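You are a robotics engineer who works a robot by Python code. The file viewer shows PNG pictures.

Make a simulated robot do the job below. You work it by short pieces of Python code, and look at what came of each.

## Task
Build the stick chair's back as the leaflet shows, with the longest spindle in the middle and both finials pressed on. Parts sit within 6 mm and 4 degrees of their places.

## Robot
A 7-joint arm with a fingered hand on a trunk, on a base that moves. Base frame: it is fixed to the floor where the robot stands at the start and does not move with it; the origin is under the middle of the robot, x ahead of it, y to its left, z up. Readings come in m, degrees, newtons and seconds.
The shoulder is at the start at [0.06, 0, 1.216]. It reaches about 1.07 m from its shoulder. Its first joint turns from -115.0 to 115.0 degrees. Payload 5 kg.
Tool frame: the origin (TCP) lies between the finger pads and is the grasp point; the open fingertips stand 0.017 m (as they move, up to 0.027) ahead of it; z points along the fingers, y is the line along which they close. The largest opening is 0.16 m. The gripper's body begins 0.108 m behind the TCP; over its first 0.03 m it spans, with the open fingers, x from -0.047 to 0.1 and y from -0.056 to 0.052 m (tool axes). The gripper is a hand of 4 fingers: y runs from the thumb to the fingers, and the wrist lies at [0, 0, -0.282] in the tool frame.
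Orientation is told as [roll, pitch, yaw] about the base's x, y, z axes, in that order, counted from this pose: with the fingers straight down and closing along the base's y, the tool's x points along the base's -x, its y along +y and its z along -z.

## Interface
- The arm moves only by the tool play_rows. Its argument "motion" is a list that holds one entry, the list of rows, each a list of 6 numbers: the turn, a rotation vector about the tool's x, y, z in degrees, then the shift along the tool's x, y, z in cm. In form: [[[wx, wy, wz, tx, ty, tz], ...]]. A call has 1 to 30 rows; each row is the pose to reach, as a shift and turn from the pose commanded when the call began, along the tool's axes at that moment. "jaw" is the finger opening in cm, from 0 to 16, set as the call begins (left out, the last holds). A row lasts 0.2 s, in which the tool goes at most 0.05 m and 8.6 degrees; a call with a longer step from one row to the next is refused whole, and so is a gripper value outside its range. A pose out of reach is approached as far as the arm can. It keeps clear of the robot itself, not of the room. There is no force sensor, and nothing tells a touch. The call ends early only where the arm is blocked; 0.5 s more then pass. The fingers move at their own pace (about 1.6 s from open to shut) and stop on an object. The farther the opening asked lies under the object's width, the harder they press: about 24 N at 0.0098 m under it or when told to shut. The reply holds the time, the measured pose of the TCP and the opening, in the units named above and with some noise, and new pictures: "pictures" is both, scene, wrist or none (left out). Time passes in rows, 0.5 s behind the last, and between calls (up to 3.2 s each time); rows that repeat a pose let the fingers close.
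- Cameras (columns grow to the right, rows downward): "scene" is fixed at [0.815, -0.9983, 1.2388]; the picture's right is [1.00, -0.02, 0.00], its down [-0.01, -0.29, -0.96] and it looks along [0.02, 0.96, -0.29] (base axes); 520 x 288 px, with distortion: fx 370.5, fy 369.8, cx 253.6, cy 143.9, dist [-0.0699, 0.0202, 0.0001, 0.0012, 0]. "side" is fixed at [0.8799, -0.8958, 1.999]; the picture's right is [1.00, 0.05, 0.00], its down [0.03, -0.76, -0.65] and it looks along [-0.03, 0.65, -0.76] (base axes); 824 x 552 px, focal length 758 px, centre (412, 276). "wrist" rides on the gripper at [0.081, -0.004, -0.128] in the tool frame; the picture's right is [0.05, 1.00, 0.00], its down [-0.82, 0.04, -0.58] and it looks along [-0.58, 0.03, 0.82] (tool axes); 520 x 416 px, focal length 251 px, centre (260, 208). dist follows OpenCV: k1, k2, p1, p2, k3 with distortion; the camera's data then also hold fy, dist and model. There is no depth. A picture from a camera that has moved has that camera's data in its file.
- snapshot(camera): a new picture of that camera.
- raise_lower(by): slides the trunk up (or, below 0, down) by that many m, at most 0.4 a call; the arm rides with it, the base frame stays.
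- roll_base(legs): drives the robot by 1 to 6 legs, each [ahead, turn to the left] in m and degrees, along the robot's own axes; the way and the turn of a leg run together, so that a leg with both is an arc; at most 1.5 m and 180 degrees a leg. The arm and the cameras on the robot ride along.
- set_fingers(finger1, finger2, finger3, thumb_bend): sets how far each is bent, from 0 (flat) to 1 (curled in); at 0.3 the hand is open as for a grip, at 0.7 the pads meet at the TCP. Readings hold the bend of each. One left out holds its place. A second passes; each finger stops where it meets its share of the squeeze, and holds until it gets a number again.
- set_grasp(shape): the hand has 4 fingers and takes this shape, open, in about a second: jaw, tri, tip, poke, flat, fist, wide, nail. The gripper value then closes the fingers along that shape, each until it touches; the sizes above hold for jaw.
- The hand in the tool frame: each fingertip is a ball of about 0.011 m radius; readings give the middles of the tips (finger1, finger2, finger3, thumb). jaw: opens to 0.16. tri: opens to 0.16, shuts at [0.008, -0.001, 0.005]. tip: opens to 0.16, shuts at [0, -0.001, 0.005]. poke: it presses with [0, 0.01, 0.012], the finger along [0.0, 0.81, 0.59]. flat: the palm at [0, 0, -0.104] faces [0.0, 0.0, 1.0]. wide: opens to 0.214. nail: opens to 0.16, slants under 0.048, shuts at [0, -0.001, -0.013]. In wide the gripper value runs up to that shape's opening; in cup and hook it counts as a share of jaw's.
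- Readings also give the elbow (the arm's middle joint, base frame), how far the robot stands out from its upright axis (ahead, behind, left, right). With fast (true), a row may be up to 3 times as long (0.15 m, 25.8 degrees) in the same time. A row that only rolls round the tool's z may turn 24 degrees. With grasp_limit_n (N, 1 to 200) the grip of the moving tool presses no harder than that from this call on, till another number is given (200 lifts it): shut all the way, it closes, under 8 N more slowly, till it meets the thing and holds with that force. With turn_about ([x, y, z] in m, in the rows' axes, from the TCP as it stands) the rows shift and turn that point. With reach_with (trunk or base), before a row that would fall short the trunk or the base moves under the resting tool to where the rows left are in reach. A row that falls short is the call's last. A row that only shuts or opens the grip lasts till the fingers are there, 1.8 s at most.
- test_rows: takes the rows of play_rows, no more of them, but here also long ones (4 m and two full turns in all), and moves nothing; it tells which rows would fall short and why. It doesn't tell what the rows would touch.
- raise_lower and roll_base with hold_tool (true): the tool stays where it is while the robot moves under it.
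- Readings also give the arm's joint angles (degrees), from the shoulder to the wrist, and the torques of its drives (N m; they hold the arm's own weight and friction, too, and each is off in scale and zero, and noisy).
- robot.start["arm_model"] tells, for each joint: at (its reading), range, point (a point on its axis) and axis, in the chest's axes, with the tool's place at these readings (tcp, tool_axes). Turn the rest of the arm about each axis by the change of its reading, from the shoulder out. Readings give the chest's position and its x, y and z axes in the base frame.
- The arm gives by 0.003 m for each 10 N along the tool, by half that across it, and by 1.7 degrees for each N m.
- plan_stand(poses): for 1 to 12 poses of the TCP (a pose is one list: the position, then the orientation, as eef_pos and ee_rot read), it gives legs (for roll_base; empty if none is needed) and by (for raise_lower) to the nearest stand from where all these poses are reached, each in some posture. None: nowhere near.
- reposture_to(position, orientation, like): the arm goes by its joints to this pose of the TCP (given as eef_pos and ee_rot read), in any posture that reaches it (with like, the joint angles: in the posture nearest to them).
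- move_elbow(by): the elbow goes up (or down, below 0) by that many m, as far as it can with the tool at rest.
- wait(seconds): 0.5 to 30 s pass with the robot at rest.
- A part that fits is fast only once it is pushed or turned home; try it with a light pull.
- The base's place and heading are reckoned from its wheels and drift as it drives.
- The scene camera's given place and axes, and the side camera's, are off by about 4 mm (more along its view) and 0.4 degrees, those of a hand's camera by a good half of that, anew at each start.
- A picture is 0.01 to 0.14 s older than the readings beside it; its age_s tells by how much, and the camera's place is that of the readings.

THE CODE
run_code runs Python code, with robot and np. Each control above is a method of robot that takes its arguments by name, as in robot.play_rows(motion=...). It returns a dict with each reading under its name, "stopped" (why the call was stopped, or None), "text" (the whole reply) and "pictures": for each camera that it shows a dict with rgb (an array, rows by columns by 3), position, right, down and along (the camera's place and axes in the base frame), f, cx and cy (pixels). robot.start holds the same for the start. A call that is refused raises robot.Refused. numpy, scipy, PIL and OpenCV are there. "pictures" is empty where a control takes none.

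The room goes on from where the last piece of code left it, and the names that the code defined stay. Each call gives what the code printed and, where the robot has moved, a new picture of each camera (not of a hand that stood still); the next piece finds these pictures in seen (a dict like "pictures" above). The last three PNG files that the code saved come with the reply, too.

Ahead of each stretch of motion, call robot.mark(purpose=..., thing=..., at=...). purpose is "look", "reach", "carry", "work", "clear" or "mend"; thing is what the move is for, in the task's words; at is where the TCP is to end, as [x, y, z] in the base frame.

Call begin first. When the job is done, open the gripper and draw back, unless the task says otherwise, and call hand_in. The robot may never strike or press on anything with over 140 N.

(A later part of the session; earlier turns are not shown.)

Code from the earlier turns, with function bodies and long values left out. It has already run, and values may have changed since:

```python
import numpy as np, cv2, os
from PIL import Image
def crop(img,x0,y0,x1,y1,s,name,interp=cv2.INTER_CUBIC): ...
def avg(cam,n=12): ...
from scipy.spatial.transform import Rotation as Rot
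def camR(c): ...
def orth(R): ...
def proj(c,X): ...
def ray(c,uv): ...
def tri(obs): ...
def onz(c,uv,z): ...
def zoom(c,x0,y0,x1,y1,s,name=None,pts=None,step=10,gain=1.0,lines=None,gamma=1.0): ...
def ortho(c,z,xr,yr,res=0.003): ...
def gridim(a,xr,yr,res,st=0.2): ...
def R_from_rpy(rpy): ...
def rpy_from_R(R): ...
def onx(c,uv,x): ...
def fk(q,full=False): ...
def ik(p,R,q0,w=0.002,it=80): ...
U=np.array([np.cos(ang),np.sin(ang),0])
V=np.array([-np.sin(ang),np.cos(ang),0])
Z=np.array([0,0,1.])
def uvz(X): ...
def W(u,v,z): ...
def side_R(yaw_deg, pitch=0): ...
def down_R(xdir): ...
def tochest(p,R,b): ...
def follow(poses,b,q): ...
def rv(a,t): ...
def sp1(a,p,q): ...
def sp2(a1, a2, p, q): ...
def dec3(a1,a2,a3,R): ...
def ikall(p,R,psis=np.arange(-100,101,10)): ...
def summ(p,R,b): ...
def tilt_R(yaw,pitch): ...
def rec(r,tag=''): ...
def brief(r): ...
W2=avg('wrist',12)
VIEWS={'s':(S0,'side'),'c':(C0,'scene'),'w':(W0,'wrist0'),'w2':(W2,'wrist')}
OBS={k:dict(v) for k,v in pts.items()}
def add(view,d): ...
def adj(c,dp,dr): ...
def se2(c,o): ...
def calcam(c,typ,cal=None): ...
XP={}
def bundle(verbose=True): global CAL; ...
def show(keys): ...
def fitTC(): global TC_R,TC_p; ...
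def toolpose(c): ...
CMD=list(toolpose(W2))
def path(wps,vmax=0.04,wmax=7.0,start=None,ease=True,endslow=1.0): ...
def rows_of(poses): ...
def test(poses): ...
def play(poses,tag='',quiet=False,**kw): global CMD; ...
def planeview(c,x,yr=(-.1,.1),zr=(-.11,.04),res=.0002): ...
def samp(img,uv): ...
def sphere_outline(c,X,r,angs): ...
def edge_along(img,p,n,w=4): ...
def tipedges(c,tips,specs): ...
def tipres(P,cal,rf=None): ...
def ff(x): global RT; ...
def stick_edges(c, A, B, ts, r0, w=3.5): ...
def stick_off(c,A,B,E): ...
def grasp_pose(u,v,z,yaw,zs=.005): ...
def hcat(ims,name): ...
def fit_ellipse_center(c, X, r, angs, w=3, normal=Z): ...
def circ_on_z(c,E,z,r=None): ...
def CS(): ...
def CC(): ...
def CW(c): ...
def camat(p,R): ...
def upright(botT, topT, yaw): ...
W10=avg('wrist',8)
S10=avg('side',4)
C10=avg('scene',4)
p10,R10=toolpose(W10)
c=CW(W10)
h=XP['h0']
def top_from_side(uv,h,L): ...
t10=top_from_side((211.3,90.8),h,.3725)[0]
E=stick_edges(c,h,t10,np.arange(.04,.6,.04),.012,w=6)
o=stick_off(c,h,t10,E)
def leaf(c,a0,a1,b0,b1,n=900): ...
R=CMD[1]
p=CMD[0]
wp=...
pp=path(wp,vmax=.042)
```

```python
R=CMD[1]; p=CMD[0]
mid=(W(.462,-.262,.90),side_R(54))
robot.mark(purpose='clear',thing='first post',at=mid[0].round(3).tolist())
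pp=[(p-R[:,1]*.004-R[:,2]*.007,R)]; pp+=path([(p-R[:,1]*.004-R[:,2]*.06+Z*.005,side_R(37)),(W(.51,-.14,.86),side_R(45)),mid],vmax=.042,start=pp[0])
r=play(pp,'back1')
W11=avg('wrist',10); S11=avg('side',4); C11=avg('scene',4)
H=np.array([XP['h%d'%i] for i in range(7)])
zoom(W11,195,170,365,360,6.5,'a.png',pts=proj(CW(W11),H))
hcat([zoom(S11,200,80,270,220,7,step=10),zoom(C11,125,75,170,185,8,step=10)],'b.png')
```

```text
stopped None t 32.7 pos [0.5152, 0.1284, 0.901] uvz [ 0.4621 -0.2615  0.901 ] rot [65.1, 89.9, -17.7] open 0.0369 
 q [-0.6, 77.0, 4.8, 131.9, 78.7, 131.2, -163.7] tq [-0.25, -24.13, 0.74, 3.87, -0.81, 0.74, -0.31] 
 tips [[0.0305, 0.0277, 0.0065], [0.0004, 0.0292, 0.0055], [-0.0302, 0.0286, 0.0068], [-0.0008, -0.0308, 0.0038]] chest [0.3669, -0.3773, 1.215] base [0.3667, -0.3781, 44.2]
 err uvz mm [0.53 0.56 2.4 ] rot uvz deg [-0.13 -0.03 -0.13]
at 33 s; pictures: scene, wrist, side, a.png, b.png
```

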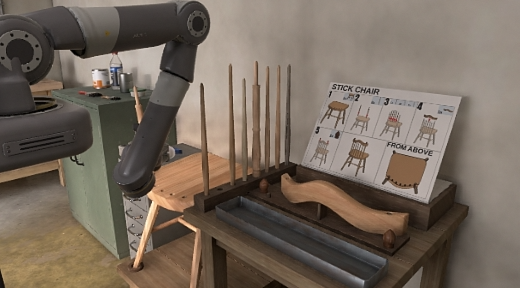

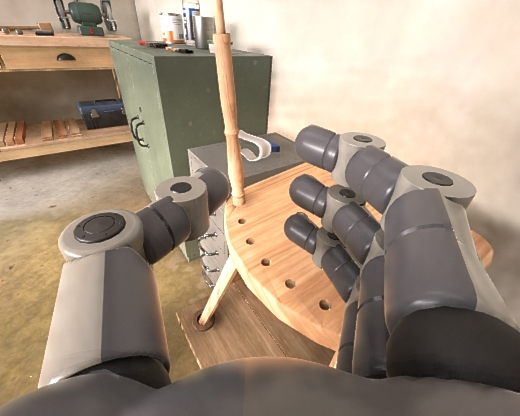

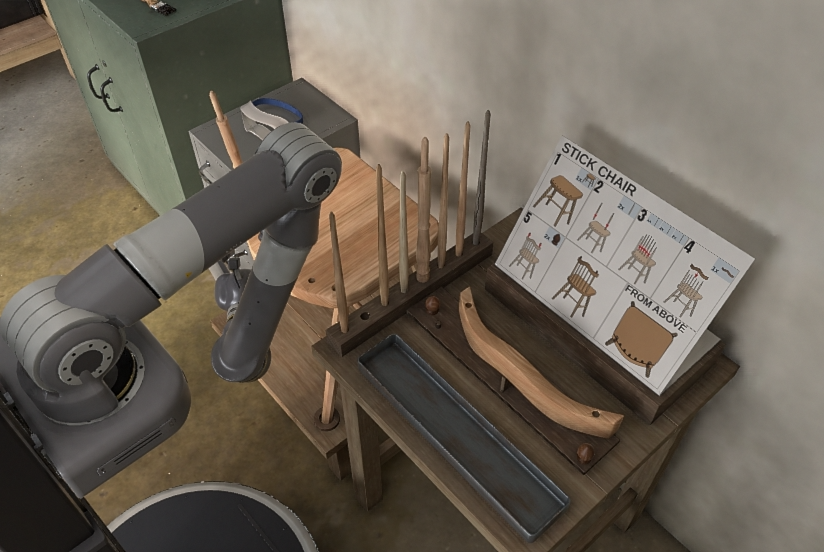

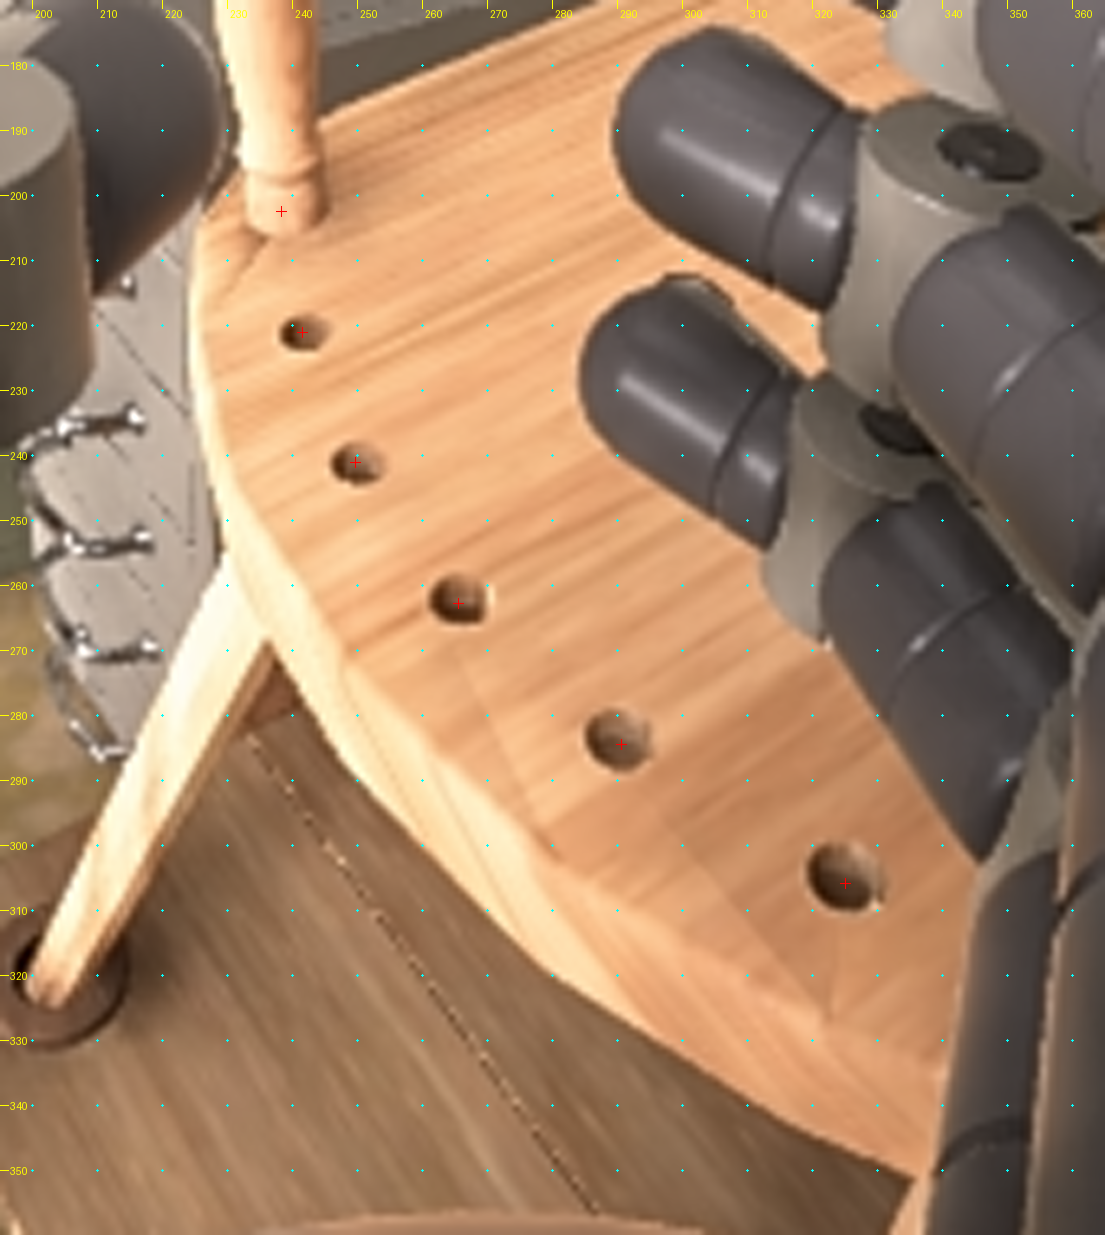

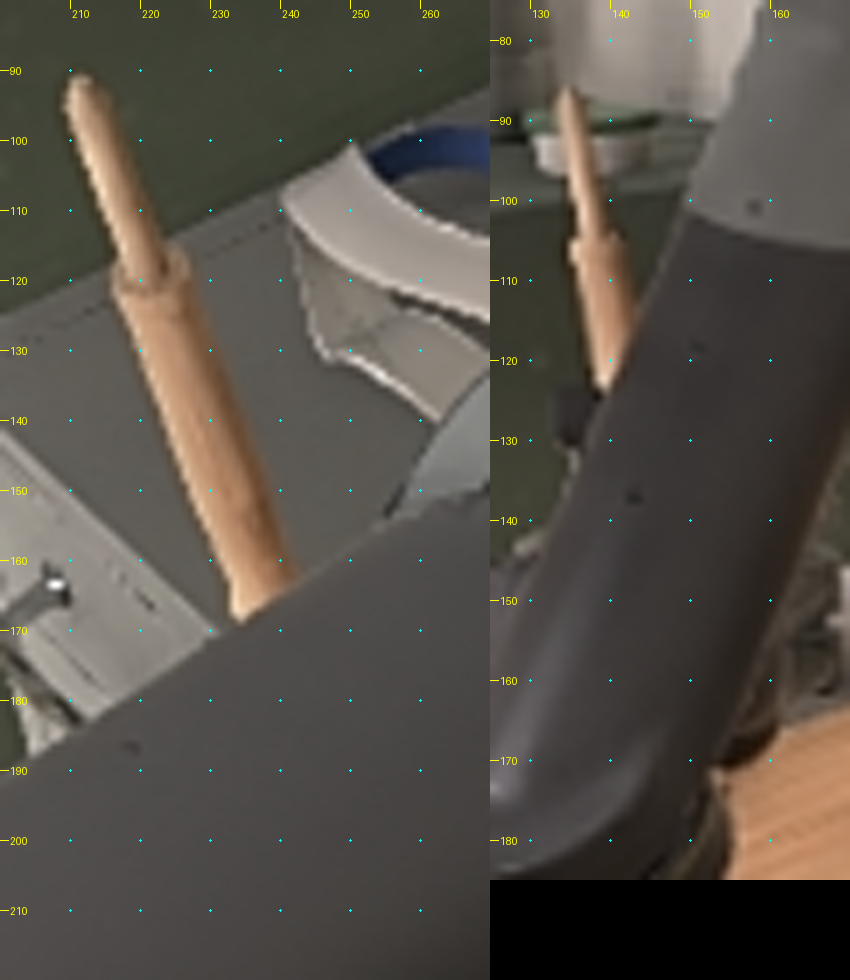

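```python
VIEWS['w11']=(W11,'wrist'); add('w11',dict(h1=(241.8,221.0),h2=(250.0,241.2),h3=(265.8,262.0),h4=(290.3,283.6),h5=(325.2,304.8)))
add('s',dict(P0top=(211.3,90.8,.4),P0sh=(221.4,118.8,.5))); add('c',dict(P0top=(134.8,85.7,.4),P0sh=(138.1,104.8,.5)))
bundle(); show(['h%d'%i for i in range(7)]+['P0top','P0sh','b4','t4'])
print(uvz(XP['P0top']-XP['h0']),uvz(XP['P0sh']-XP['h0']),uvz(XP['t1']-XP['b1']),uvz(XP['sh1']-XP['b1']),uvz(last['elbow']))
robot.mark(purpose='reach',thing='second post',at=W(.7235,-.496,.922).round(3).tolist())
wp=[(W(.435,-.38,.915),side_R(63)),(W(.435,-.49,.925),side_R(72)),(W(.51,-.555,.93),side_R(81)),(W(.66,-.56,.925),side_R(86)),(W(.720,-.55,.922),side_R(86.5))]
r=play(path(wp,vmax=.042),'pre2',jaw=2.95)
W12=avg('wrist',10); S12=avg('side',4); C12=avg('scene',4)
zoom(W12,140,0,420,365,3.4,'a.png',pts=proj(CW(W12),[XP['b%d'%i] for i in range(8)]))
hcat([zoom(W11,200,0,260,215,5,step=10),zoom(S12,200,80,270,220,7,step=10),zoom(C12,125,75,170,185,8,step=10)],'b.png')
```

```text
s rms 0.23 {'rackA': (np.float64(-0.6), np.float64(1.2))}
c rms 0.18 {}
w rms 0.14 {}
w2 rms 0.38 {'b1': (np.float64(-0.6), np.float64(-1.4))}
w3 rms 0.35 {}
w4 rms 0.84 {'b1': (np.float64(0.0), np.float64(-1.9))}
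w6 rms 0.19 {}
w7 rms 0.18 {}
w11 rms 0.12 {}
cal [-0.003   0.002  -0.0034  0.1067  0.1621 -0.082   0.0034  0.0014  0.0003 -0.0129  0.3074 -0.1183  0.0005 -0.0004  0.0017 -0.3373 -0.2747 -0.1025  0.0072
  0.0059 -0.5527]
sd [0.003  0.0026 0.0032 0.1156 0.1341 0.1562 0.0029 0.0022 0.0024 0.1205 0.1342 0.1512 0.0006 0.0007 0.0007 0.1276 0.0713 0.116  0.002  0.0011 0.1774]
h0 [0.6221 0.0168 0.6747] [0.7 1.  1.4]
h1 [ 0.5946 -0.0401  0.6745] [0.8 1.9 1.5]
h2 [ 0.5765 -0.0956  0.6743] [0.8 1.7 1.5]
h3 [ 0.5705 -0.1502  0.674 ] [0.6 1.4 1.5]
h4 [ 0.5759 -0.2046  0.674 ] [0.6 1.1 1.3]
h5 [ 0.5924 -0.2586  0.6746] [0.7 1.1 1.3]
h6 [ 0.6186 -0.3129  0.6743] [0.8 1.3 1.4]
P0top [0.584  0.015  1.0495] [1.6 3.6 2.3]
P0sh [0.5902 0.013  0.9753] [1.8 4.4 2.9]
b4 [ 0.722  -0.493   0.7843] [1.9 3.  1.4]
t4 [ 0.7251 -0.4902  1.1565] [1.2 2.2 1.2]
[-0.0381 -0.0018  0.3748] [-0.0319 -0.0037  0.3006] [0.0024 0.0015 0.3723] [0.0011 0.0001 0.2981] [ 0.4531 -0.5131  1.2655]
stopped None t 36.6 pos [0.9009, 0.0974, 0.9223] uvz [ 0.7205 -0.5495  0.9223] rot [-31.5, 89.9, -81.5] open 0.0299 
 q [22.3, 92.7, -10.8, 39.1, 30.0, 142.3, -99.9] tq [-0.91, -36.76, -1.55, -8.93, 1.5, 1.84, -0.38] 
 tips [[0.0306, 0.0256, 0.0064], [0.0002, 0.0251, 0.0059], [-0.0303, 0.0257, 0.0065], [-0.0008, -0.0275, 0.0039]] chest [0.3682, -0.3779, 1.2082] base [0.3667, -0.3781, 44.2]
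 err uvz mm [-0.71  1.66  1.12] rot uvz deg [-0.12  0.07  0.08]
at 37 s; pictures: scene, wrist, side, a.png, b.png
```

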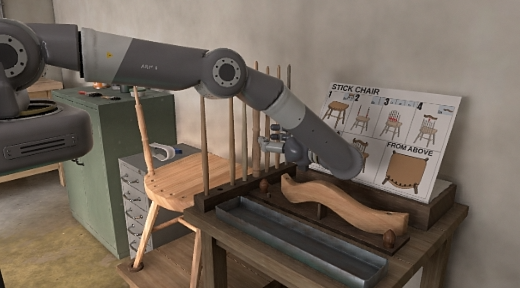

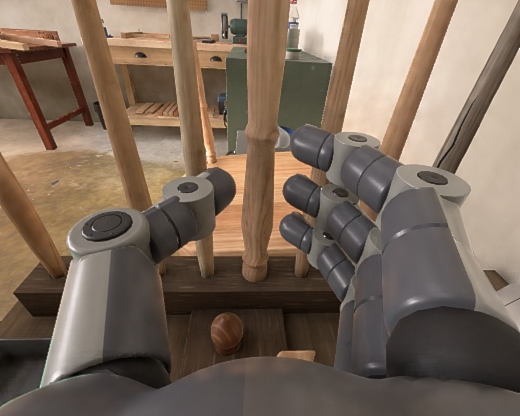

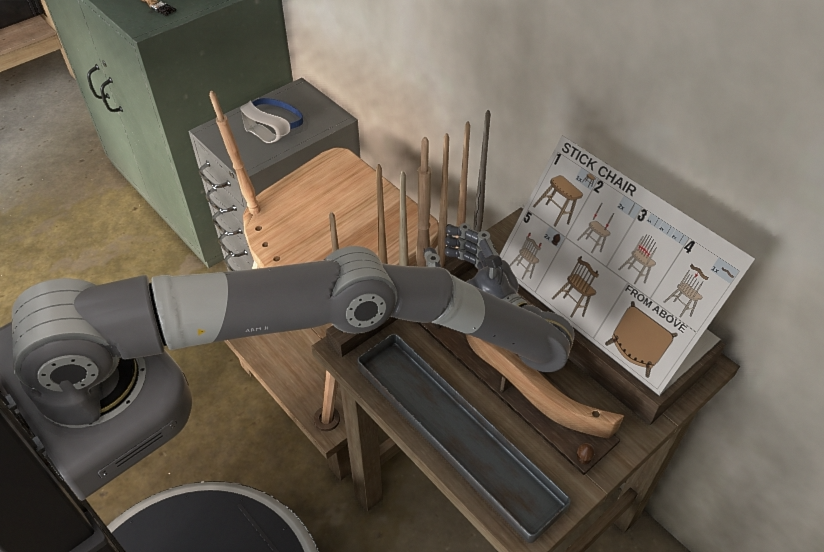

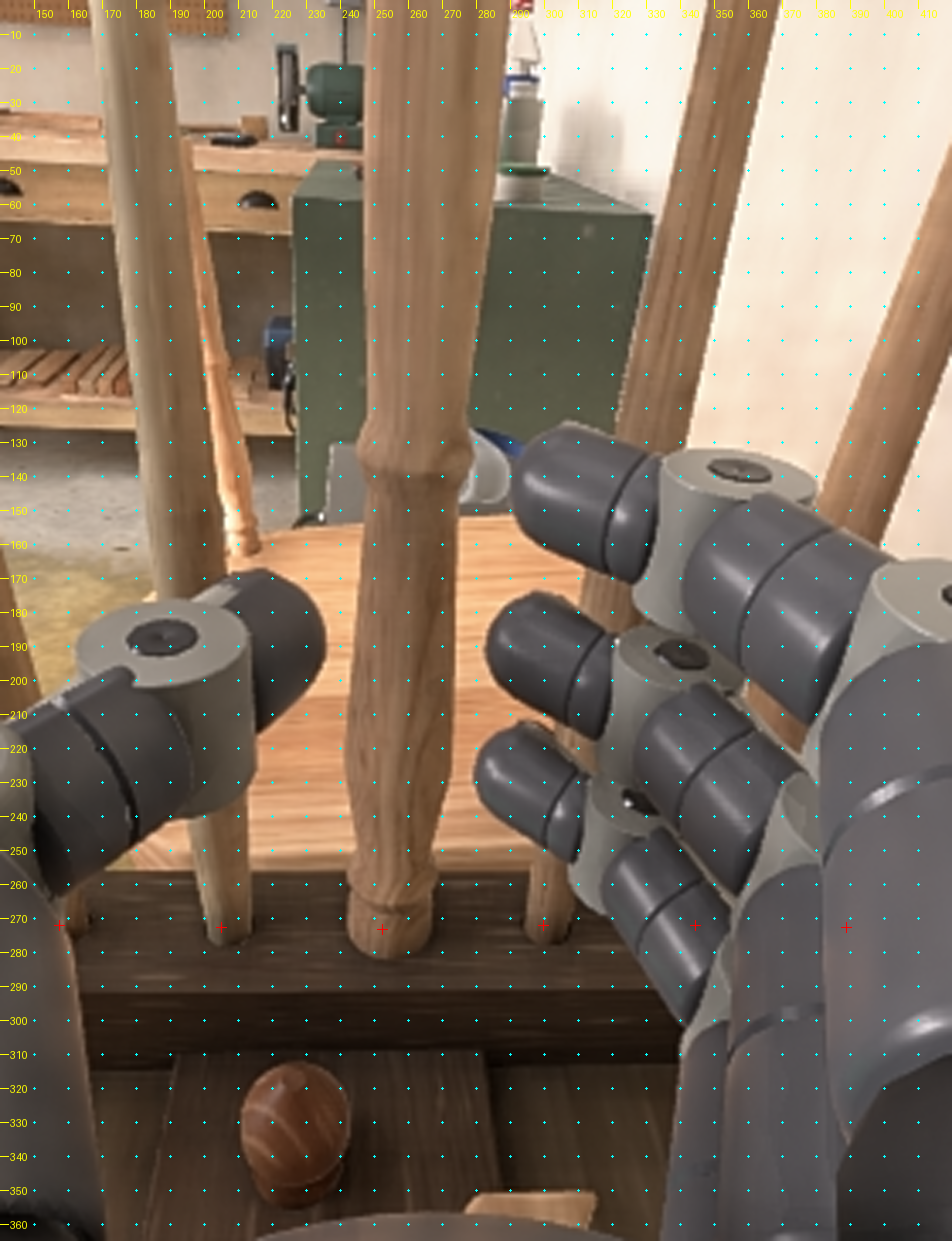

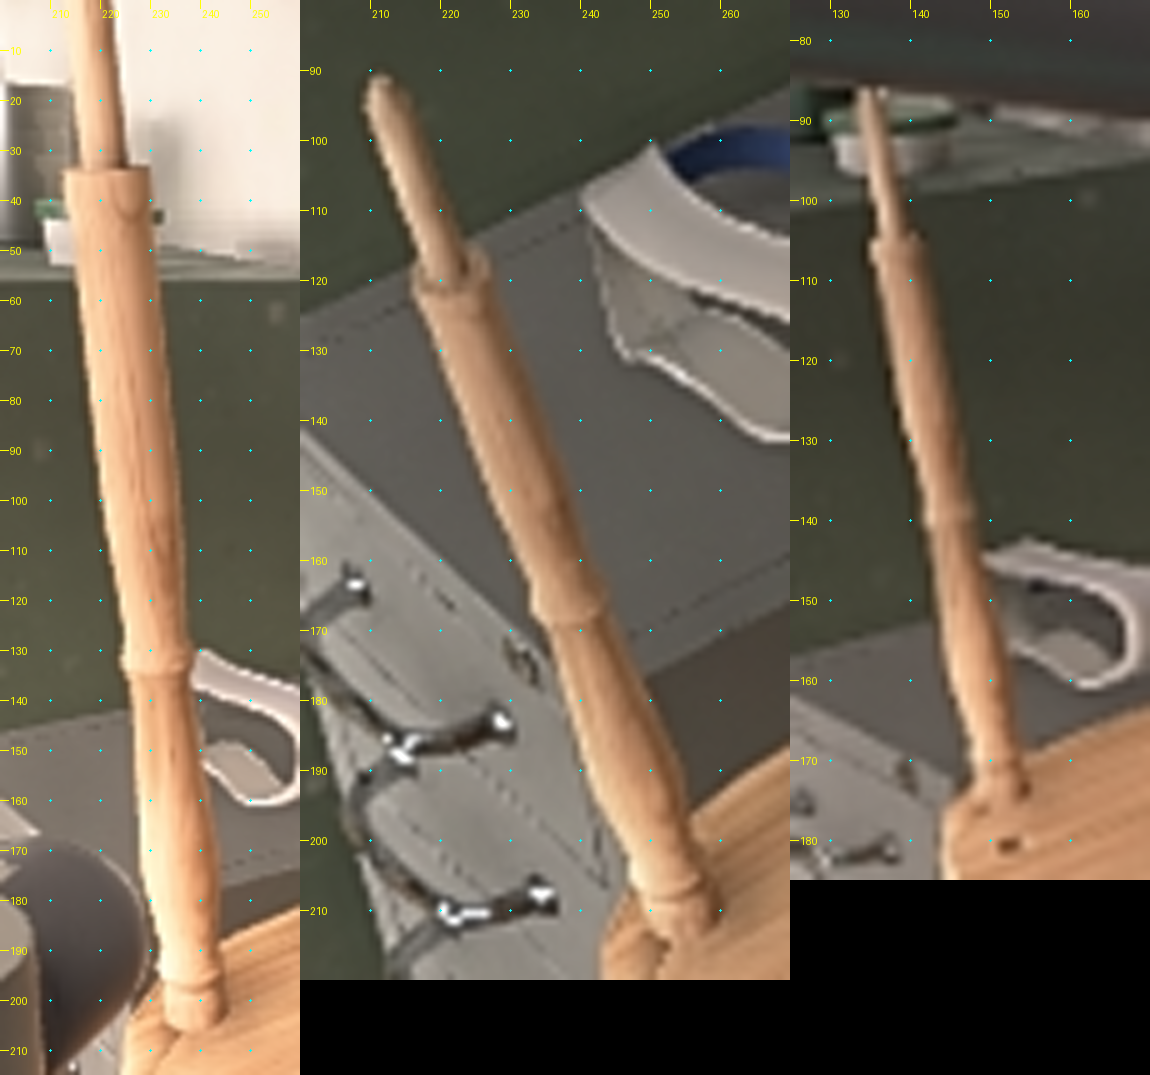

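```python
VIEWS['w12']=(W12,'wrist'); add('w11',dict(P0sh=(221.3,33.9,.4)))
add('w12',dict(b3=(207.4,272.3,.6),b5=(301.2,272.2,.6),b4=(254.4,272.6,.8),f0=(226.8,330.8,.9),railA=(315.0,350.8,.7)))
OBS['b1']['w4']=(251.8,319.3,1.2); OBS['b1']['w2']=(408,129.8,2.); OBS['b1']['s']=(364.8,316.2,.4)
bundle(); show(['h0','h6','P0top','P0sh','b1','b3','b4','b5','t4','f0'])
d=XP['P0sh']-XP['h0']; print(uvz(d),np.linalg.norm(d),np.linalg.norm(XP['sh1']-XP['b1']),np.degrees(np.arctan2(-uvz(d)[0],d[2])))
c=CW(W12)
A=XP['b4']; B=A+Z*.3725
E=stick_edges(c,A,B,np.arange(.1,.58,.04),.012); o=stick_off(c,A,B,E); print(np.c_[A[2]+o[:,0]*.3725,o[:,1:3]*1000,o[:,3]].round(3))
def armpts(r):
    _,_,Pj,_=fk(r['joint angles'],True); Rb=Rot.from_euler('z',r['robot x, y, heading'][2],degrees=True).as_matrix()
    return (Rb@Pj.T).T+np.array(r['chest position'])
print(uvz(armpts(last)))
```

```text
s rms 0.25 {'rackA': (np.float64(-0.7), np.float64(1.3))}
c rms 0.19 {}
w rms 0.14 {}
w2 rms 0.38 {'b1': (np.float64(-0.4), np.float64(-1.4))}
w3 rms 0.33 {}
w4 rms 0.43 {}
w6 rms 0.32 {}
w7 rms 0.21 {}
w11 rms 0.11 {}
w12 rms 0.09 {}
cal [-0.0028  0.0021 -0.003   0.0954  0.1603 -0.0818  0.0033  0.0013  0.0008 -0.0469  0.3072 -0.1305  0.0004 -0.0002  0.0017 -0.3143 -0.2823 -0.1069  0.0071
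  0.0059 -0.5652]
sd [0.0029 0.0025 0.003  0.1082 0.1217 0.1515 0.0029 0.0021 0.0023 0.1156 0.1216 0.1466 0.0006 0.0007 0.0007 0.1234 0.0696 0.1093 0.002  0.0011 0.1748]
h0 [0.6222 0.0168 0.6743] [0.7 0.9 1.4]
h6 [ 0.6186 -0.3128  0.6741] [0.8 1.3 1.4]
P0top [0.5844 0.0155 1.0491] [1.5 3.6 2.2]
P0sh [0.5925 0.0163 0.9725] [0.9 2.3 0.9]
b1 [ 0.5681 -0.4896  0.784 ] [0.7 0.9 1. ]
b3 [ 0.6724 -0.4905  0.7836] [1.1 1.1 1.3]
b4 [ 0.7237 -0.4918  0.7837] [1.1 1.4 1.3]
b5 [ 0.7762 -0.4918  0.7838] [0.8 1.4 1.3]
t4 [ 0.7253 -0.4901  1.1564] [1.  2.2 1.2]
f0 [ 0.6965 -0.5506  0.7727] [0.9 1.2 1.8]
[-0.0297 -0.0005  0.2982] 0.29965748193709263 0.2982769348508122 5.696658799853164
[[  0.821  -0.372  22.364  66.173]
 [  0.836  -0.257  26.352 113.838]
 [  0.851  -0.072  29.26   46.622]
 [  0.866  -0.045  28.412  72.647]
 [  0.881  -0.04   26.905 115.106]
 [  0.895   0.009  25.007  79.794]
 [  0.91    0.007  22.745 110.977]
 [  0.925   0.082  21.628  22.463]
 [  0.94   -0.061  25.648  27.977]
 [  0.955   0.141  21.33   35.253]
 [  0.97    0.28   22.726  61.488]
 [  0.985   0.044  24.181  68.889]]
[[ 0.0669 -0.5268  1.1083]
 [ 0.0669 -0.5268  1.2083]
 [ 0.1747 -0.5695  1.2029]
 [ 0.4218 -0.6754  1.1513]
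 [ 0.5301 -0.728   1.0978]
 [ 0.7039 -0.8308  0.9225]
 [ 0.7081 -0.7609  0.9224]]
at 37 s; pictures: none, as the robot has not moved
```

```python
g=grasp_pose(.7238,-.4913,.922,86.5,.004); g=(g[0]-W(-.0007,.0015,0),g[1])
r=play(path([(g[0]-g[1][:,2]*.03,g[1]),g],vmax=.018),'in2')
W13=avg('wrist',8); S13=avg('side',4); c=CW(W13); p13,R13=toolpose(W13)
E=stick_edges(c,A,B,np.arange(.1,.62,.04),.012); o=stick_off(c,A,B,E); print(np.c_[A[2]+o[:,0]*.3725,o[:,1:3]*1000,o[:,3]].round(3))
print('post in tool',R13.T@(W(.7238,-.4913,.922)-p13))
RAKE=5.7; UC=np.cos(np.radians(-.65))*U+np.sin(np.radians(-.65))*V; VC=np.cross(Z,UC)
RK=Rot.from_rotvec(-VC*np.radians(RAKE)).as_matrix(); AXB=RK@Z; print(uvz(AXB))
for zc in (1.215,1.15):
  b=(0.0057,-.5267,44.2,zc); print(b)
  for i,yaw in ((6,20),(6,10),(5,22),(4,30),(3,35),(2,40),(1,40)):
    for hgt in(.14,.19):
        print(' ',i,yaw,hgt,summ(XP['h%d'%i]+AXB*hgt,RK@side_R(yaw),b))
```

```text
stopped None t 38.0 pos [0.8661, 0.1391, 0.9213] uvz [ 0.724  -0.4953  0.9213] rot [-44.2, 89.8, -94.1] open 0.0299 
 q [17.6, 89.0, -10.1, 47.6, 35.9, 135.5, -98.9] tq [-0.93, -36.28, -1.66, -8.62, 1.4, 1.87, -0.31] 
 tips [[0.0306, 0.0256, 0.0064], [0.0002, 0.0251, 0.0059], [-0.0303, 0.0257, 0.0065], [-0.0008, -0.0275, 0.0039]] chest [0.3682, -0.3779, 1.2082] base [0.3667, -0.3781, 44.2]
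 err uvz mm [-0.12  2.24 -0.2 ] rot uvz deg [-0.06  0.22 -0.02] 
[[  0.821  -1.066  21.644  23.054]
 [  0.836  -1.744  23.537  17.627]
 [  0.851   0.007  27.575   5.979]
 [  0.866  -0.275  27.665  32.463]
 [  0.881  -0.716  26.273  81.924]
 [  0.895  -0.732  24.525 110.044]
 [  0.91   -0.774  23.004 133.73 ]
 [  0.925   1.107  24.53  170.98 ]
 [  0.94   -0.73   25.491  30.057]
 [  0.955   0.994  24.225 101.822]
 [  0.97   -0.752  22.636  40.008]
 [  0.985  -0.846  23.809  87.974]
 [  1.     -0.604  23.634  23.004]]
post in tool [ 0.0002 -0.0005  0.0032]
[-0.0993  0.0011  0.9951]
(0.0057, -0.5267, 44.2, 1.215)
  6 20 0.14  +1: psi[-100,30] mg 18 at -20 [ -38   92  -11  108  145  143 -130] -1: psi[-100,100] mg 38 at 50 [  17  100   26  108    4 -126   94]
  6 20 0.19  +1: psi[-100,20] mg 19 at -20 [ -40   85  -12  116  144  144 -130] -1: psi[-70,100] mg 30 at 50 [  18   94   28  116    7 -127   92]
  6 10 0.14  +1: psi[-100,20] mg 27 at -70 [ -84  108  -35  107 -134   83  -72] -1: psi[-100,100] mg 40 at 80 [  29  113   39  107   -6 -120   74]
  6 10 0.19  +1: psi[-100,100] mg 25 at -70 [ -87  103  -37  115 -137   82  -68] -1: psi[-100,100] mg 32 at 70 [  23  103   37  115   10 -131   84]
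  5 22 0.14  +1: psi[-100,20] mg 19 at -10 [ -40   91   -6  108  143  144 -138] -1: psi[-100,100] mg 39 at 60 [  15  104   31  108    3 -125   87]
  5 22 0.19  +1: psi[-100,20] mg 18 at -10 [ -41   84   -6  116  142  146 -138] -1: psi[-100,100] mg 30 at 60 [  16   98   33  116    6 -127   86]
  4 30 0.14  +1: psi[-100,30] mg 21 at -10 [ -43   90   -6  107  139  142 -139] -1: psi[-100,100] mg 40 at 60 [  11  104   32  107   -5 -117   82]
  4 30 0.19  +1: psi[-100,20] mg 20 at -10 [ -44   83   -6  115  138  144 -139] -1: psi[-100,100] mg 32 at 50 [   5   94   29  115   10 -127   92]
  3 35 0.14  +1: psi[-100,50] mg 26 at 0 [ -39   89    0  104  132  137 -144] -1: psi[-100,100] mg 43 at 50 [  -1   99   29  104    4 -119   90]
  3 35 0.19  +1: psi[-100,40] mg 25 at 0 [ -39   82    0  112  132  139 -145] -1: psi[-100,100] mg 35 at 40 [  -7   89   25  112   18 -127  100]
  2 40 0.14  +1: psi[-100,80] mg 27 at 0 [ -41   88    0   99  136  127 -139] -1: psi[-100,100] mg 48 at 40 [ -11   95   25   99    9 -116   96]
  2 40 0.19  +1: psi[-100,60] mg 27 at 0 [ -41   81    0  107  136  128 -139] -1: psi[-100,100] mg 40 at 30 [ -17   85   21  107   21 -122  105]
  1 40 0.14  +1: psi[-100,90] mg 26 at 20 [ -31   90   14   91  132  115 -146] -1: psi[-100,100] mg 55 at 40 [ -17   95   27   91   11 -109   93]
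  1 40 0.19  +1: psi[-100,70] mg 24 at 10 [ -38   82    8   99  140  117 -140] -1: psi[-100,100] mg 46 at 0 [ -45   81    0   99   45 -116  125]
(0.0057, -0.5267, 44.2, 1.15)
  6 20 0.14  +1: psi[-100,20] mg 19 at -20 [ -40   83  -13  118  144  143 -129] -1: psi[-60,100] mg 29 at 40 [  11   88   24  118   19 -134  104]
  6 20 0.19  +1: psi[-100,100] mg 19 at -20 [ -41   76  -14  125  144  142 -128] -1: psi[-50,100] mg 21 at 30 [   4   78   20  125   34 -141  116]
  6 10 0.14  +1: psi[-100,100] mg 25 at -70 [ -87  102  -38  116 -138   82  -67] -1: psi[-100,100] mg 30 at 70 [  24  102   38  116   10 -130   82]
  6 10 0.19  +1: psi[-100,100] mg 17 at 0 [ -32   73    0  124  147  144 -142] -1: psi[-100,100] mg 18 at 0 [ -32   73    0  124   81 -144  153]
  5 22 0.14  +1: psi[-100,100] mg 19 at -10 [ -41   81   -6  118  143  145 -137] -1: psi[-100,100] mg 29 at 50 [   9   92   29  118   18 -134   97]
  5 22 0.19  +1: psi[-100,100] mg 20 at -10 [ -42   74   -7  125  143  144 -136] -1: psi[-80,100] mg 21 at 40 [   3   82   27  125   34 -142  109]
  4 30 0.14  +1: psi[-100,30] mg 21 at -10 [ -43   81   -7  117  138  143 -138] -1: psi[-90,100] mg 30 at 40 [  -1   88   25  117   21 -133  103]
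  4 30 0.19  +1: psi[-100,100] mg 22 at -10 [ -45   73   -7  124  139  142 -137] -1: psi[-70,100] mg 23 at 30 [  -8   78   21  124   35 -139  115]
  3 35 0.14  +1: psi[-100,40] mg 26 at 0 [ -39   79    0  113  132  137 -144] -1: psi[-100,100] mg 32 at 30 [ -14   84   20  113   28 -131  110]
  3 35 0.19  +1: psi[-90,100] mg 26 at 0 [ -39   72    0  120  134  136 -143] -1: psi[-80,100] mg 26 at 0 [ -39   72    0  120   56 -136  139]
  2 40 0.14  +1: psi[-100,60] mg 27 at 0 [ -41   79    0  108  136  127 -139] -1: psi[-100,100] mg 37 at 0 [ -41   79    0  108   46 -127  131]
  2 40 0.19  +1: psi[-100,50] mg 26 at 0 [ -41   71    0  115  138  126 -138] -1: psi[-80,100] mg 31 at 0 [ -41   71    0  115   46 -126  131]
  1 40 0.14  +1: psi[-100,70] mg 24 at 10 [ -37   80    8  101  140  116 -140] -1: psi[-100,100] mg 46 at 0 [ -45   79    0  101   44 -115  125]
  1 40 0.19  +1: psi[-100,60] mg 24 at 20 [ -28   74   17  108  135  114 -148] -1: psi[-100,100] mg 39 at 0 [ -45   72    0  108   44 -114  124]
at 38 s; pictures: scene, wrist, side
```

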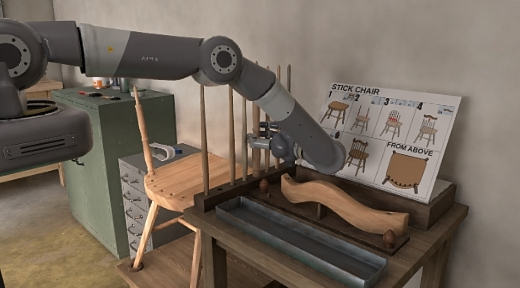

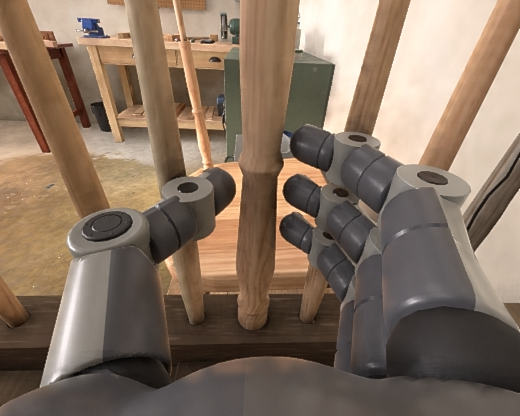

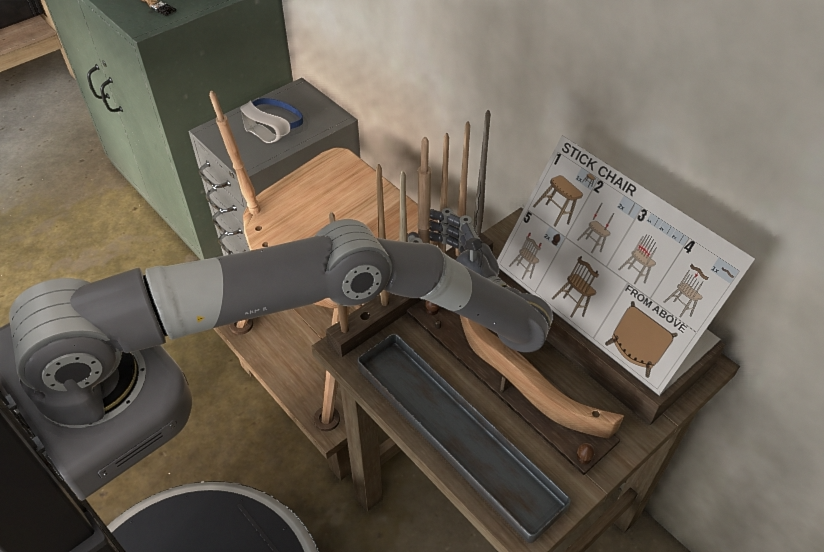

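```python
r=play([tuple(CMD)],'close2',jaw=0)
robot.mark(purpose='carry',thing='second post',at=W(.603,-.313,.83).round(3).tolist())
r=play(path([(CMD[0]+Z*.068,CMD[1])],vmax=.018),'lift2')
W14=avg('wrist',8); S14=avg('side',4); C14=avg('scene',4)
hcat([zoom(W14,225,290,280,365,10,gamma=.7,step=5),zoom(S14,410,100,440,150,14,step=5),zoom(C14,245,30,270,60,14,step=5,gamma=.8),zoom(C14,245,145,270,185,14,step=5,gamma=.8)],'a.png')
```

```text
stopped None t 38.9 pos [0.8663, 0.139, 0.9213] uvz [ 0.7241 -0.4955  0.9213] rot [-28.5, 89.9, -78.3] open 0.0214 
 q [17.7, 89.0, -10.1, 47.5, 35.9, 135.5, -98.9] tq [-0.93, -35.52, -1.74, -8.67, 1.32, 1.98, -0.29] 
 tips [[0.0298, 0.0197, 0.006], [0.0003, 0.0198, 0.0063], [-0.0294, 0.0223, 0.0058], [-0.0007, -0.0235, 0.0045]] chest [0.3682, -0.3779, 1.2082] base [0.3667, -0.378, 44.2]
 err uvz mm [-0.05  2.05 -0.17] rot uvz deg [-0.1   0.19 -0.04] 
stopped None t 40.5 pos [0.8654, 0.1378, 0.9898] uvz [ 0.7226 -0.4957  0.9898] rot [-29.4, 89.8, -79.4] open 0.0204 
 q [16.8, 79.6, -10.5, 57.1, 34.4, 136.8, -100.0] tq [-0.27, -36.14, -1.39, -9.34, 1.48, 2.3, -0.34] 
 tips [[0.0304, 0.0207, 0.0056], [0.0003, 0.0198, 0.0063], [-0.0303, 0.0213, 0.0057], [-0.0002, -0.0211, 0.0031]] chest [0.3665, -0.3773, 1.2142] base [0.3667, -0.3781, 44.2]
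 err uvz mm [-1.07  1.76  0.79] rot uvz deg [-0.24  0.28  0.02]
at 41 s; pictures: scene, wrist, side, a.png
```

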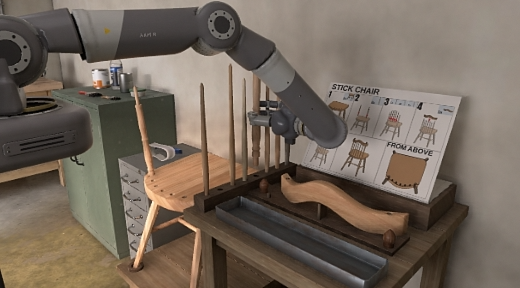

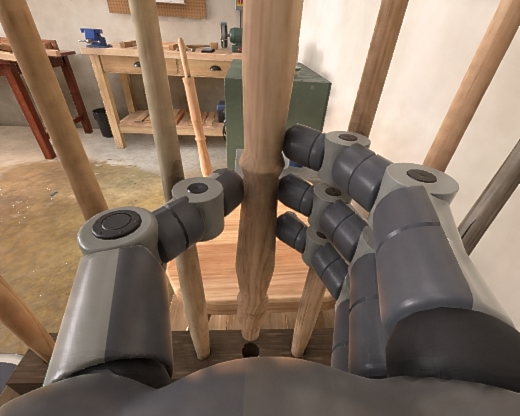

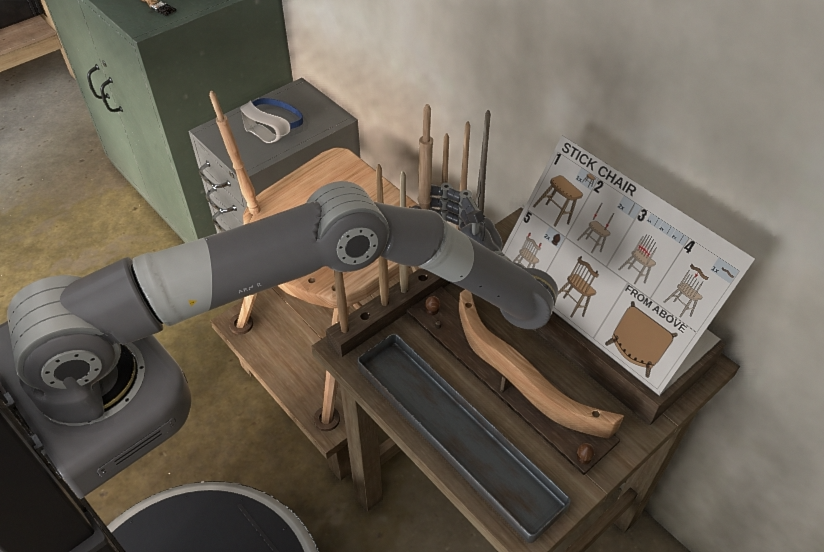

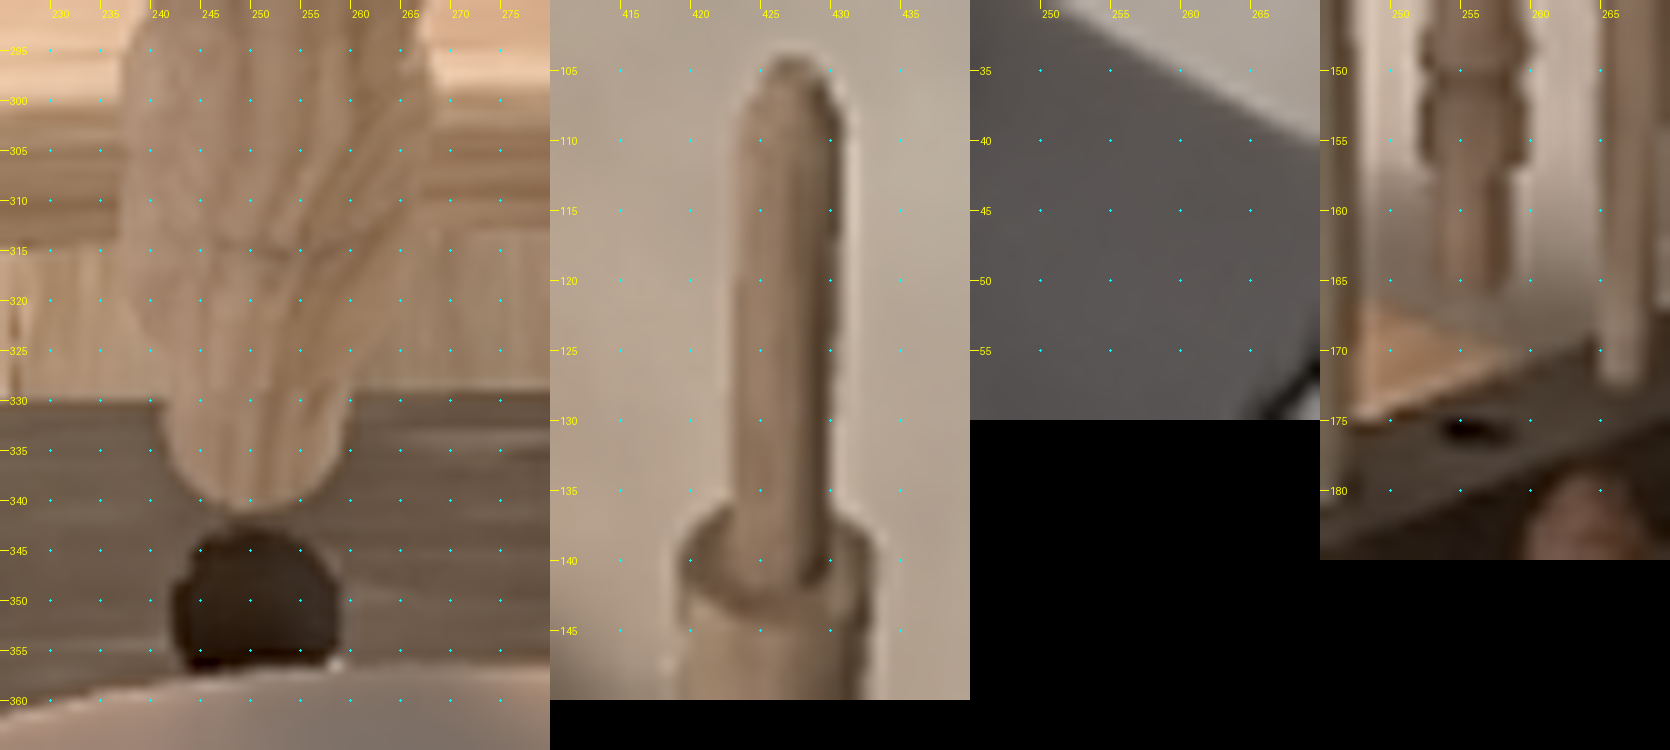

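```python
VIEWS['w14']=(W14,'wrist'); add('w14',dict(b4=(250.6,351.4,.5))); OBS['b4']['c']=(256.2,175.8,.3)
bundle(False)
p14,R14=toolpose(W14); c=CW(W14)
bot,res=tri([(c,np.array((250.3,333.2))),(CC(),np.array((255.8,165.3)))]); print(uvz(bot),res)
top=top_from_side((427.2,103.8),bot,.4042)[0]; print(uvz(top))
botT=R14.T@(bot-p14); topT=R14.T@(top-p14); print(botT,topT)
E=stick_edges(c,bot,top,np.r_[.02,.04,np.arange(.12,.68,.04)],lambda t:.009 if t<.07 else .012); o=stick_off(c,bot,top,E); print(np.c_[o[:,0]*.405,o[:,1:3]*1000,o[:,3]].round(3))
def aligned(botT,topT,yaw):
    R=RK@side_R(yaw); a=R@(topT-botT); a/=np.linalg.norm(a); w=np.cross(a,AXB)
    return Rot.from_rotvec(w/np.linalg.norm(w)*np.arcsin(np.linalg.norm(w))).as_matrix()@R
Rh=aligned(botT,topT,20); hov=(XP['h6']+AXB*.012-Rh@botT,Rh); print(uvz(hov[0]))
wp=[(W(.720,-.538,.992),side_R(86)),(W(.66,-.55,.992),side_R(85)),(W(.51,-.55,.99),side_R(79)),(W(.435,-.49,.98),side_R(68)),(W(.45,-.38,.94),side_R(52)),(W(.53,-.32,.90),Rot.from_rotvec(-VC*np.radians(3)).as_matrix()@side_R(32)),hov]
pp=path(wp,vmax=.036); print(len(pp)); t=test(pp+[(hov[0]-AXB*.045,Rh)])
for p,R in pp: print(uvz(p).round(3),np.degrees(np.arctan2(R[:,2]@V,R[:,2]@U)).round(1),uvz(p+R@botT).round(3),uvz(p-R[:,2]*.282).round(3))
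```

```text
[ 0.7223 -0.49    0.8205] [array([0.01, 0.01]), array([-0.03, -0.01])]
[ 0.7294 -0.4902  1.2246]
[-0.1703 -0.0004  0.0057] [0.2339 0.0048 0.0041]
[[  0.008  -1.575  15.49   10.272]
 [  0.016   2.506  18.071   6.422]
 [  0.049   1.694  23.306   9.627]
 [  0.065   0.231  25.345  55.317]
 [  0.081   0.453  26.031 100.074]
 [  0.097  -2.171  23.976  26.742]
 [  0.113   0.254  27.758  30.236]
 [  0.13    0.648  26.611 151.897]
 [  0.146   0.671  24.74   26.634]
 [  0.162   0.572  22.041  14.664]
 [  0.178   1.31   23.467  36.714]
 [  0.194   0.431  22.623  14.48 ]
 [  0.211  -0.266  25.424  14.304]
 [  0.227   1.268  23.739  76.945]
 [  0.243  -0.262  21.968  17.508]
 [  0.259   0.985  23.46   17.13 ]
 [  0.275   0.114  25.681   6.742]]
[ 0.5952 -0.3126  0.8549]
21
would fall short: row 18, 19, 20, 21 (row 18: joint 7 at its end (1 is at the shoulder); short by 0.016 m and 3.0 degrees; another posture of the arm reaches the last pose; with reach_with the robot looks for a place from which the rows are in reach)
fingertips at the last pose, as now bent (base frame): [[0.669, 0.18, 0.842], [0.67, 0.183, 0.812], [0.674, 0.184, 0.782], [0.633, 0.198, 0.81]]
[ 0.724 -0.512  0.991] 86.4 [ 0.724 -0.507  0.821] [ 0.706 -0.794  0.991]
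[ 0.718 -0.54   0.992] 85.9 [ 0.718 -0.534  0.822] [ 0.698 -0.821  0.992]
[ 0.684 -0.548  0.992] 85.4 [ 0.685 -0.543  0.822] [ 0.662 -0.829  0.992]
[ 0.65  -0.55   0.992] 84.8 [ 0.65  -0.544  0.822] [ 0.624 -0.831  0.992]
[ 0.616 -0.55   0.992] 83.8 [ 0.616 -0.544  0.822] [ 0.585 -0.83   0.992]
[ 0.581 -0.55   0.991] 82.7 [ 0.581 -0.544  0.821] [ 0.545 -0.83   0.991]
[ 0.547 -0.55   0.991] 81.2 [ 0.547 -0.544  0.821] [ 0.503 -0.829  0.991]
[ 0.512 -0.55   0.99 ] 79.1 [ 0.513 -0.544  0.82 ] [ 0.459 -0.827  0.99 ]
[ 0.479 -0.54   0.988] 76.3 [ 0.48  -0.535  0.818] [ 0.413 -0.814  0.988]
[ 0.452 -0.52   0.985] 72.8 [ 0.453 -0.515  0.815] [ 0.369 -0.789  0.985]
[ 0.435 -0.491  0.98 ] 68.2 [ 0.437 -0.486  0.81 ] [ 0.33  -0.753  0.98 ]
[ 0.437 -0.458  0.971] 63.5 [ 0.439 -0.453  0.801] [ 0.311 -0.71   0.971]
[ 0.44  -0.426  0.96 ] 59.4 [ 0.443 -0.421  0.789] [ 0.297 -0.668  0.96 ]
[ 0.446 -0.394  0.947] 54.8 [ 0.449 -0.389  0.777] [ 0.284 -0.625  0.947]
[ 0.458 -0.365  0.933] 48.5 [ 0.462 -0.361  0.763] [ 0.271 -0.577  0.932]
[ 0.482 -0.343  0.922] 42.3 [ 0.489 -0.339  0.751] [ 0.273 -0.533  0.917]
[ 0.51  -0.327  0.91 ] 36.2 [ 0.521 -0.323  0.74 ] [ 0.282 -0.493  0.901]
[ 0.539 -0.318  0.895] 30.1 [ 0.554 -0.315  0.725] [ 0.296 -0.46   0.88 ]
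[ 0.568 -0.314  0.875] 24.7 [ 0.586 -0.313  0.706] [ 0.312 -0.432  0.856]
[ 0.587 -0.313  0.861] 21.4 [ 0.608 -0.312  0.692] [ 0.325 -0.415  0.838]
[ 0.595 -0.313  0.855] 20.1 [ 0.617 -0.313  0.686] [ 0.331 -0.409  0.83 ]
at 41 s; pictures: scene, wrist, side
```

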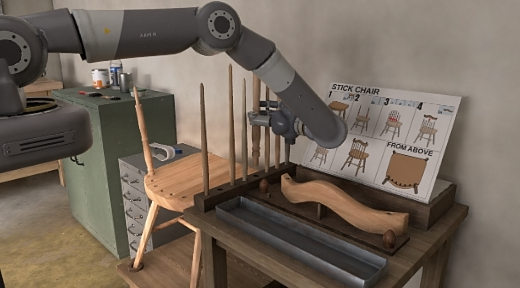

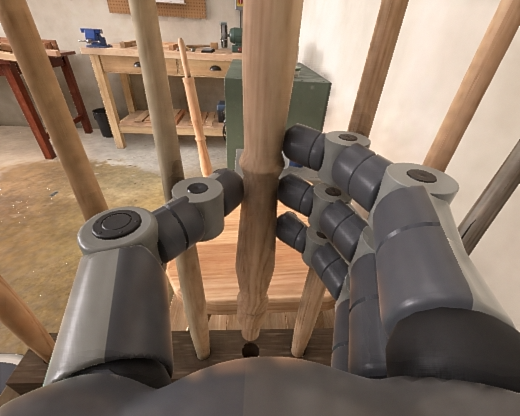

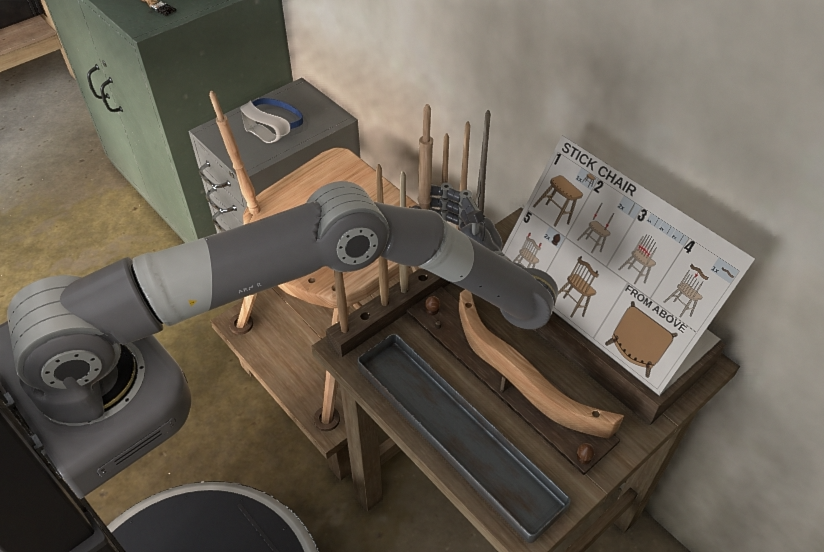

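```python
BB=(0.0057,-.5267,44.2,1.215)
def showpath(pp,psis=(-20,0,20),b=BB):
    for p,R in pp:
        s=[x for x in ikall(*tochest(p,R,b),psis=psis) if x[2][5]>0]
        print(uvz(p).round(3),'%.0f'%np.degrees(np.arctan2(R[:,2]@V,R[:,2]@U)),' | '.join('%d:%s'%(x[1],np.round(x[2][3:]).astype(int)) for x in s))
showpath(pp[9:])
def rk(a): return Rot.from_rotvec(-VC*np.radians(a)).as_matrix()
wp=[(W(.720,-.538,.992),side_R(86)),(W(.66,-.55,.992),side_R(85)),(W(.51,-.55,.99),side_R(82)),(W(.435,-.49,.98),side_R(76)),(W(.45,-.38,.95),side_R(66)),(W(.53,-.30,.92),side_R(50)),(W(.585,-.30,.885),rk(2)@side_R(32)),hov]
pp=path(wp,vmax=.036); print(len(pp)); t=test(pp+[(hov[0]-AXB*.045,Rh)]); showpath(pp[9:])
```

```text
[ 0.452 -0.52   0.985] 73 -20:[ 119   25  136 -145] | 0:[ 119   31  110 -125] | 20:[ 119   28   90 -107]
[ 0.435 -0.491  0.98 ] 68 -20:[ 127   31  133 -150] | 0:[ 127   37  107 -130] | 20:[ 127   36   85 -114]
[ 0.437 -0.458  0.971] 64 -20:[ 132   39  134 -155] | 0:[ 132   46  106 -137] | 20:[ 132   47   83 -122]
[ 0.44  -0.426  0.96 ] 59 -20:[ 135   45  138 -161] | 0:[ 135   54  109 -145] | 20:[ 135   56   85 -133]
[ 0.446 -0.394  0.947] 55 -20:[ 137   49  148 -171] | 0:[ 137   61  116 -154] | 20:[ 137   65   91 -144]
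[ 0.458 -0.365  0.933] 49 0:[ 138   66  131 -166] | 20:[ 138   73  105 -158]
[ 0.482 -0.343  0.922] 42 20:[ 136   78  122 -168]
[ 0.51  -0.327  0.91 ] 36 
[ 0.539 -0.318  0.895] 30 
[ 0.568 -0.314  0.875] 25 -20:[ 122  126  158 -143] | 0:[ 122  102  164 -168]
[ 0.587 -0.313  0.861] 21 -20:[ 118  140  148 -134] | 0:[ 118  114  157 -160]
[ 0.595 -0.313  0.855] 20 -20:[ 116  144  145 -131] | 0:[ 116  118  154 -157] | 20:[ 116  103  150 -172]
23
every row is in reach
fingertips at the last pose, as now bent (base frame): [[0.669, 0.18, 0.842], [0.67, 0.183, 0.812], [0.674, 0.184, 0.782], [0.633, 0.198, 0.81]]
[ 0.447 -0.515  0.984] 78 -20:[ 117   21  137 -145] | 0:[ 117   26  112 -123] | 20:[ 117   23   93 -105]
[ 0.435 -0.483  0.979] 75 -20:[ 123   27  134 -147] | 0:[ 123   33  108 -127] | 20:[ 123   30   88 -110]
[ 0.438 -0.449  0.97 ] 73 -20:[ 126   34  133 -150] | 0:[ 126   40  107 -131] | 20:[ 126   39   85 -115]
[ 0.443 -0.415  0.961] 70 -20:[ 129   40  135 -154] | 0:[ 129   48  107 -136] | 20:[ 129   48   84 -122]
[ 0.449 -0.382  0.951] 66 -20:[ 131   47  139 -158] | 0:[ 131   55  110 -142] | 20:[ 131   57   86 -131]
[ 0.465 -0.351  0.942] 62 -20:[ 132   53  145 -162] | 0:[ 132   63  115 -148] | 20:[ 132   66   91 -138]
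[ 0.487 -0.325  0.935] 58 -20:[ 131   61  151 -163] | 0:[ 131   71  121 -150] | 20:[ 131   74   97 -144]
[ 0.514 -0.305  0.926] 53 -20:[ 130   71  154 -160] | 0:[ 130   79  127 -151] | 20:[ 130   82  104 -148]
[ 0.543 -0.3    0.914] 47 -20:[ 128   84  155 -154] | 0:[ 128   88  132 -152] | 20:[ 128   89  111 -151]
[ 0.567 -0.3    0.901] 40 -20:[ 125   99  153 -148] | 0:[ 125   96  137 -153] | 20:[ 125   95  119 -155]
[ 0.583 -0.3    0.887] 33 -20:[ 123  115  150 -141] | 0:[ 123  104  142 -153] | 20:[ 123  100  128 -159]
[ 0.592 -0.304  0.872] 26 -20:[ 120  130  147 -135] | 0:[ 120  112  148 -155] | 20:[ 120  103  138 -165]
[ 0.595 -0.31   0.86 ] 22 -20:[ 117  140  146 -132] | 0:[ 117  117  153 -156] | 20:[ 117  104  146 -169]
[ 0.595 -0.313  0.855] 20 -20:[ 116  144  145 -131] | 0:[ 116  118  154 -157] | 20:[ 116  103  150 -172]
at 41 s; pictures: scene, wrist, side
```

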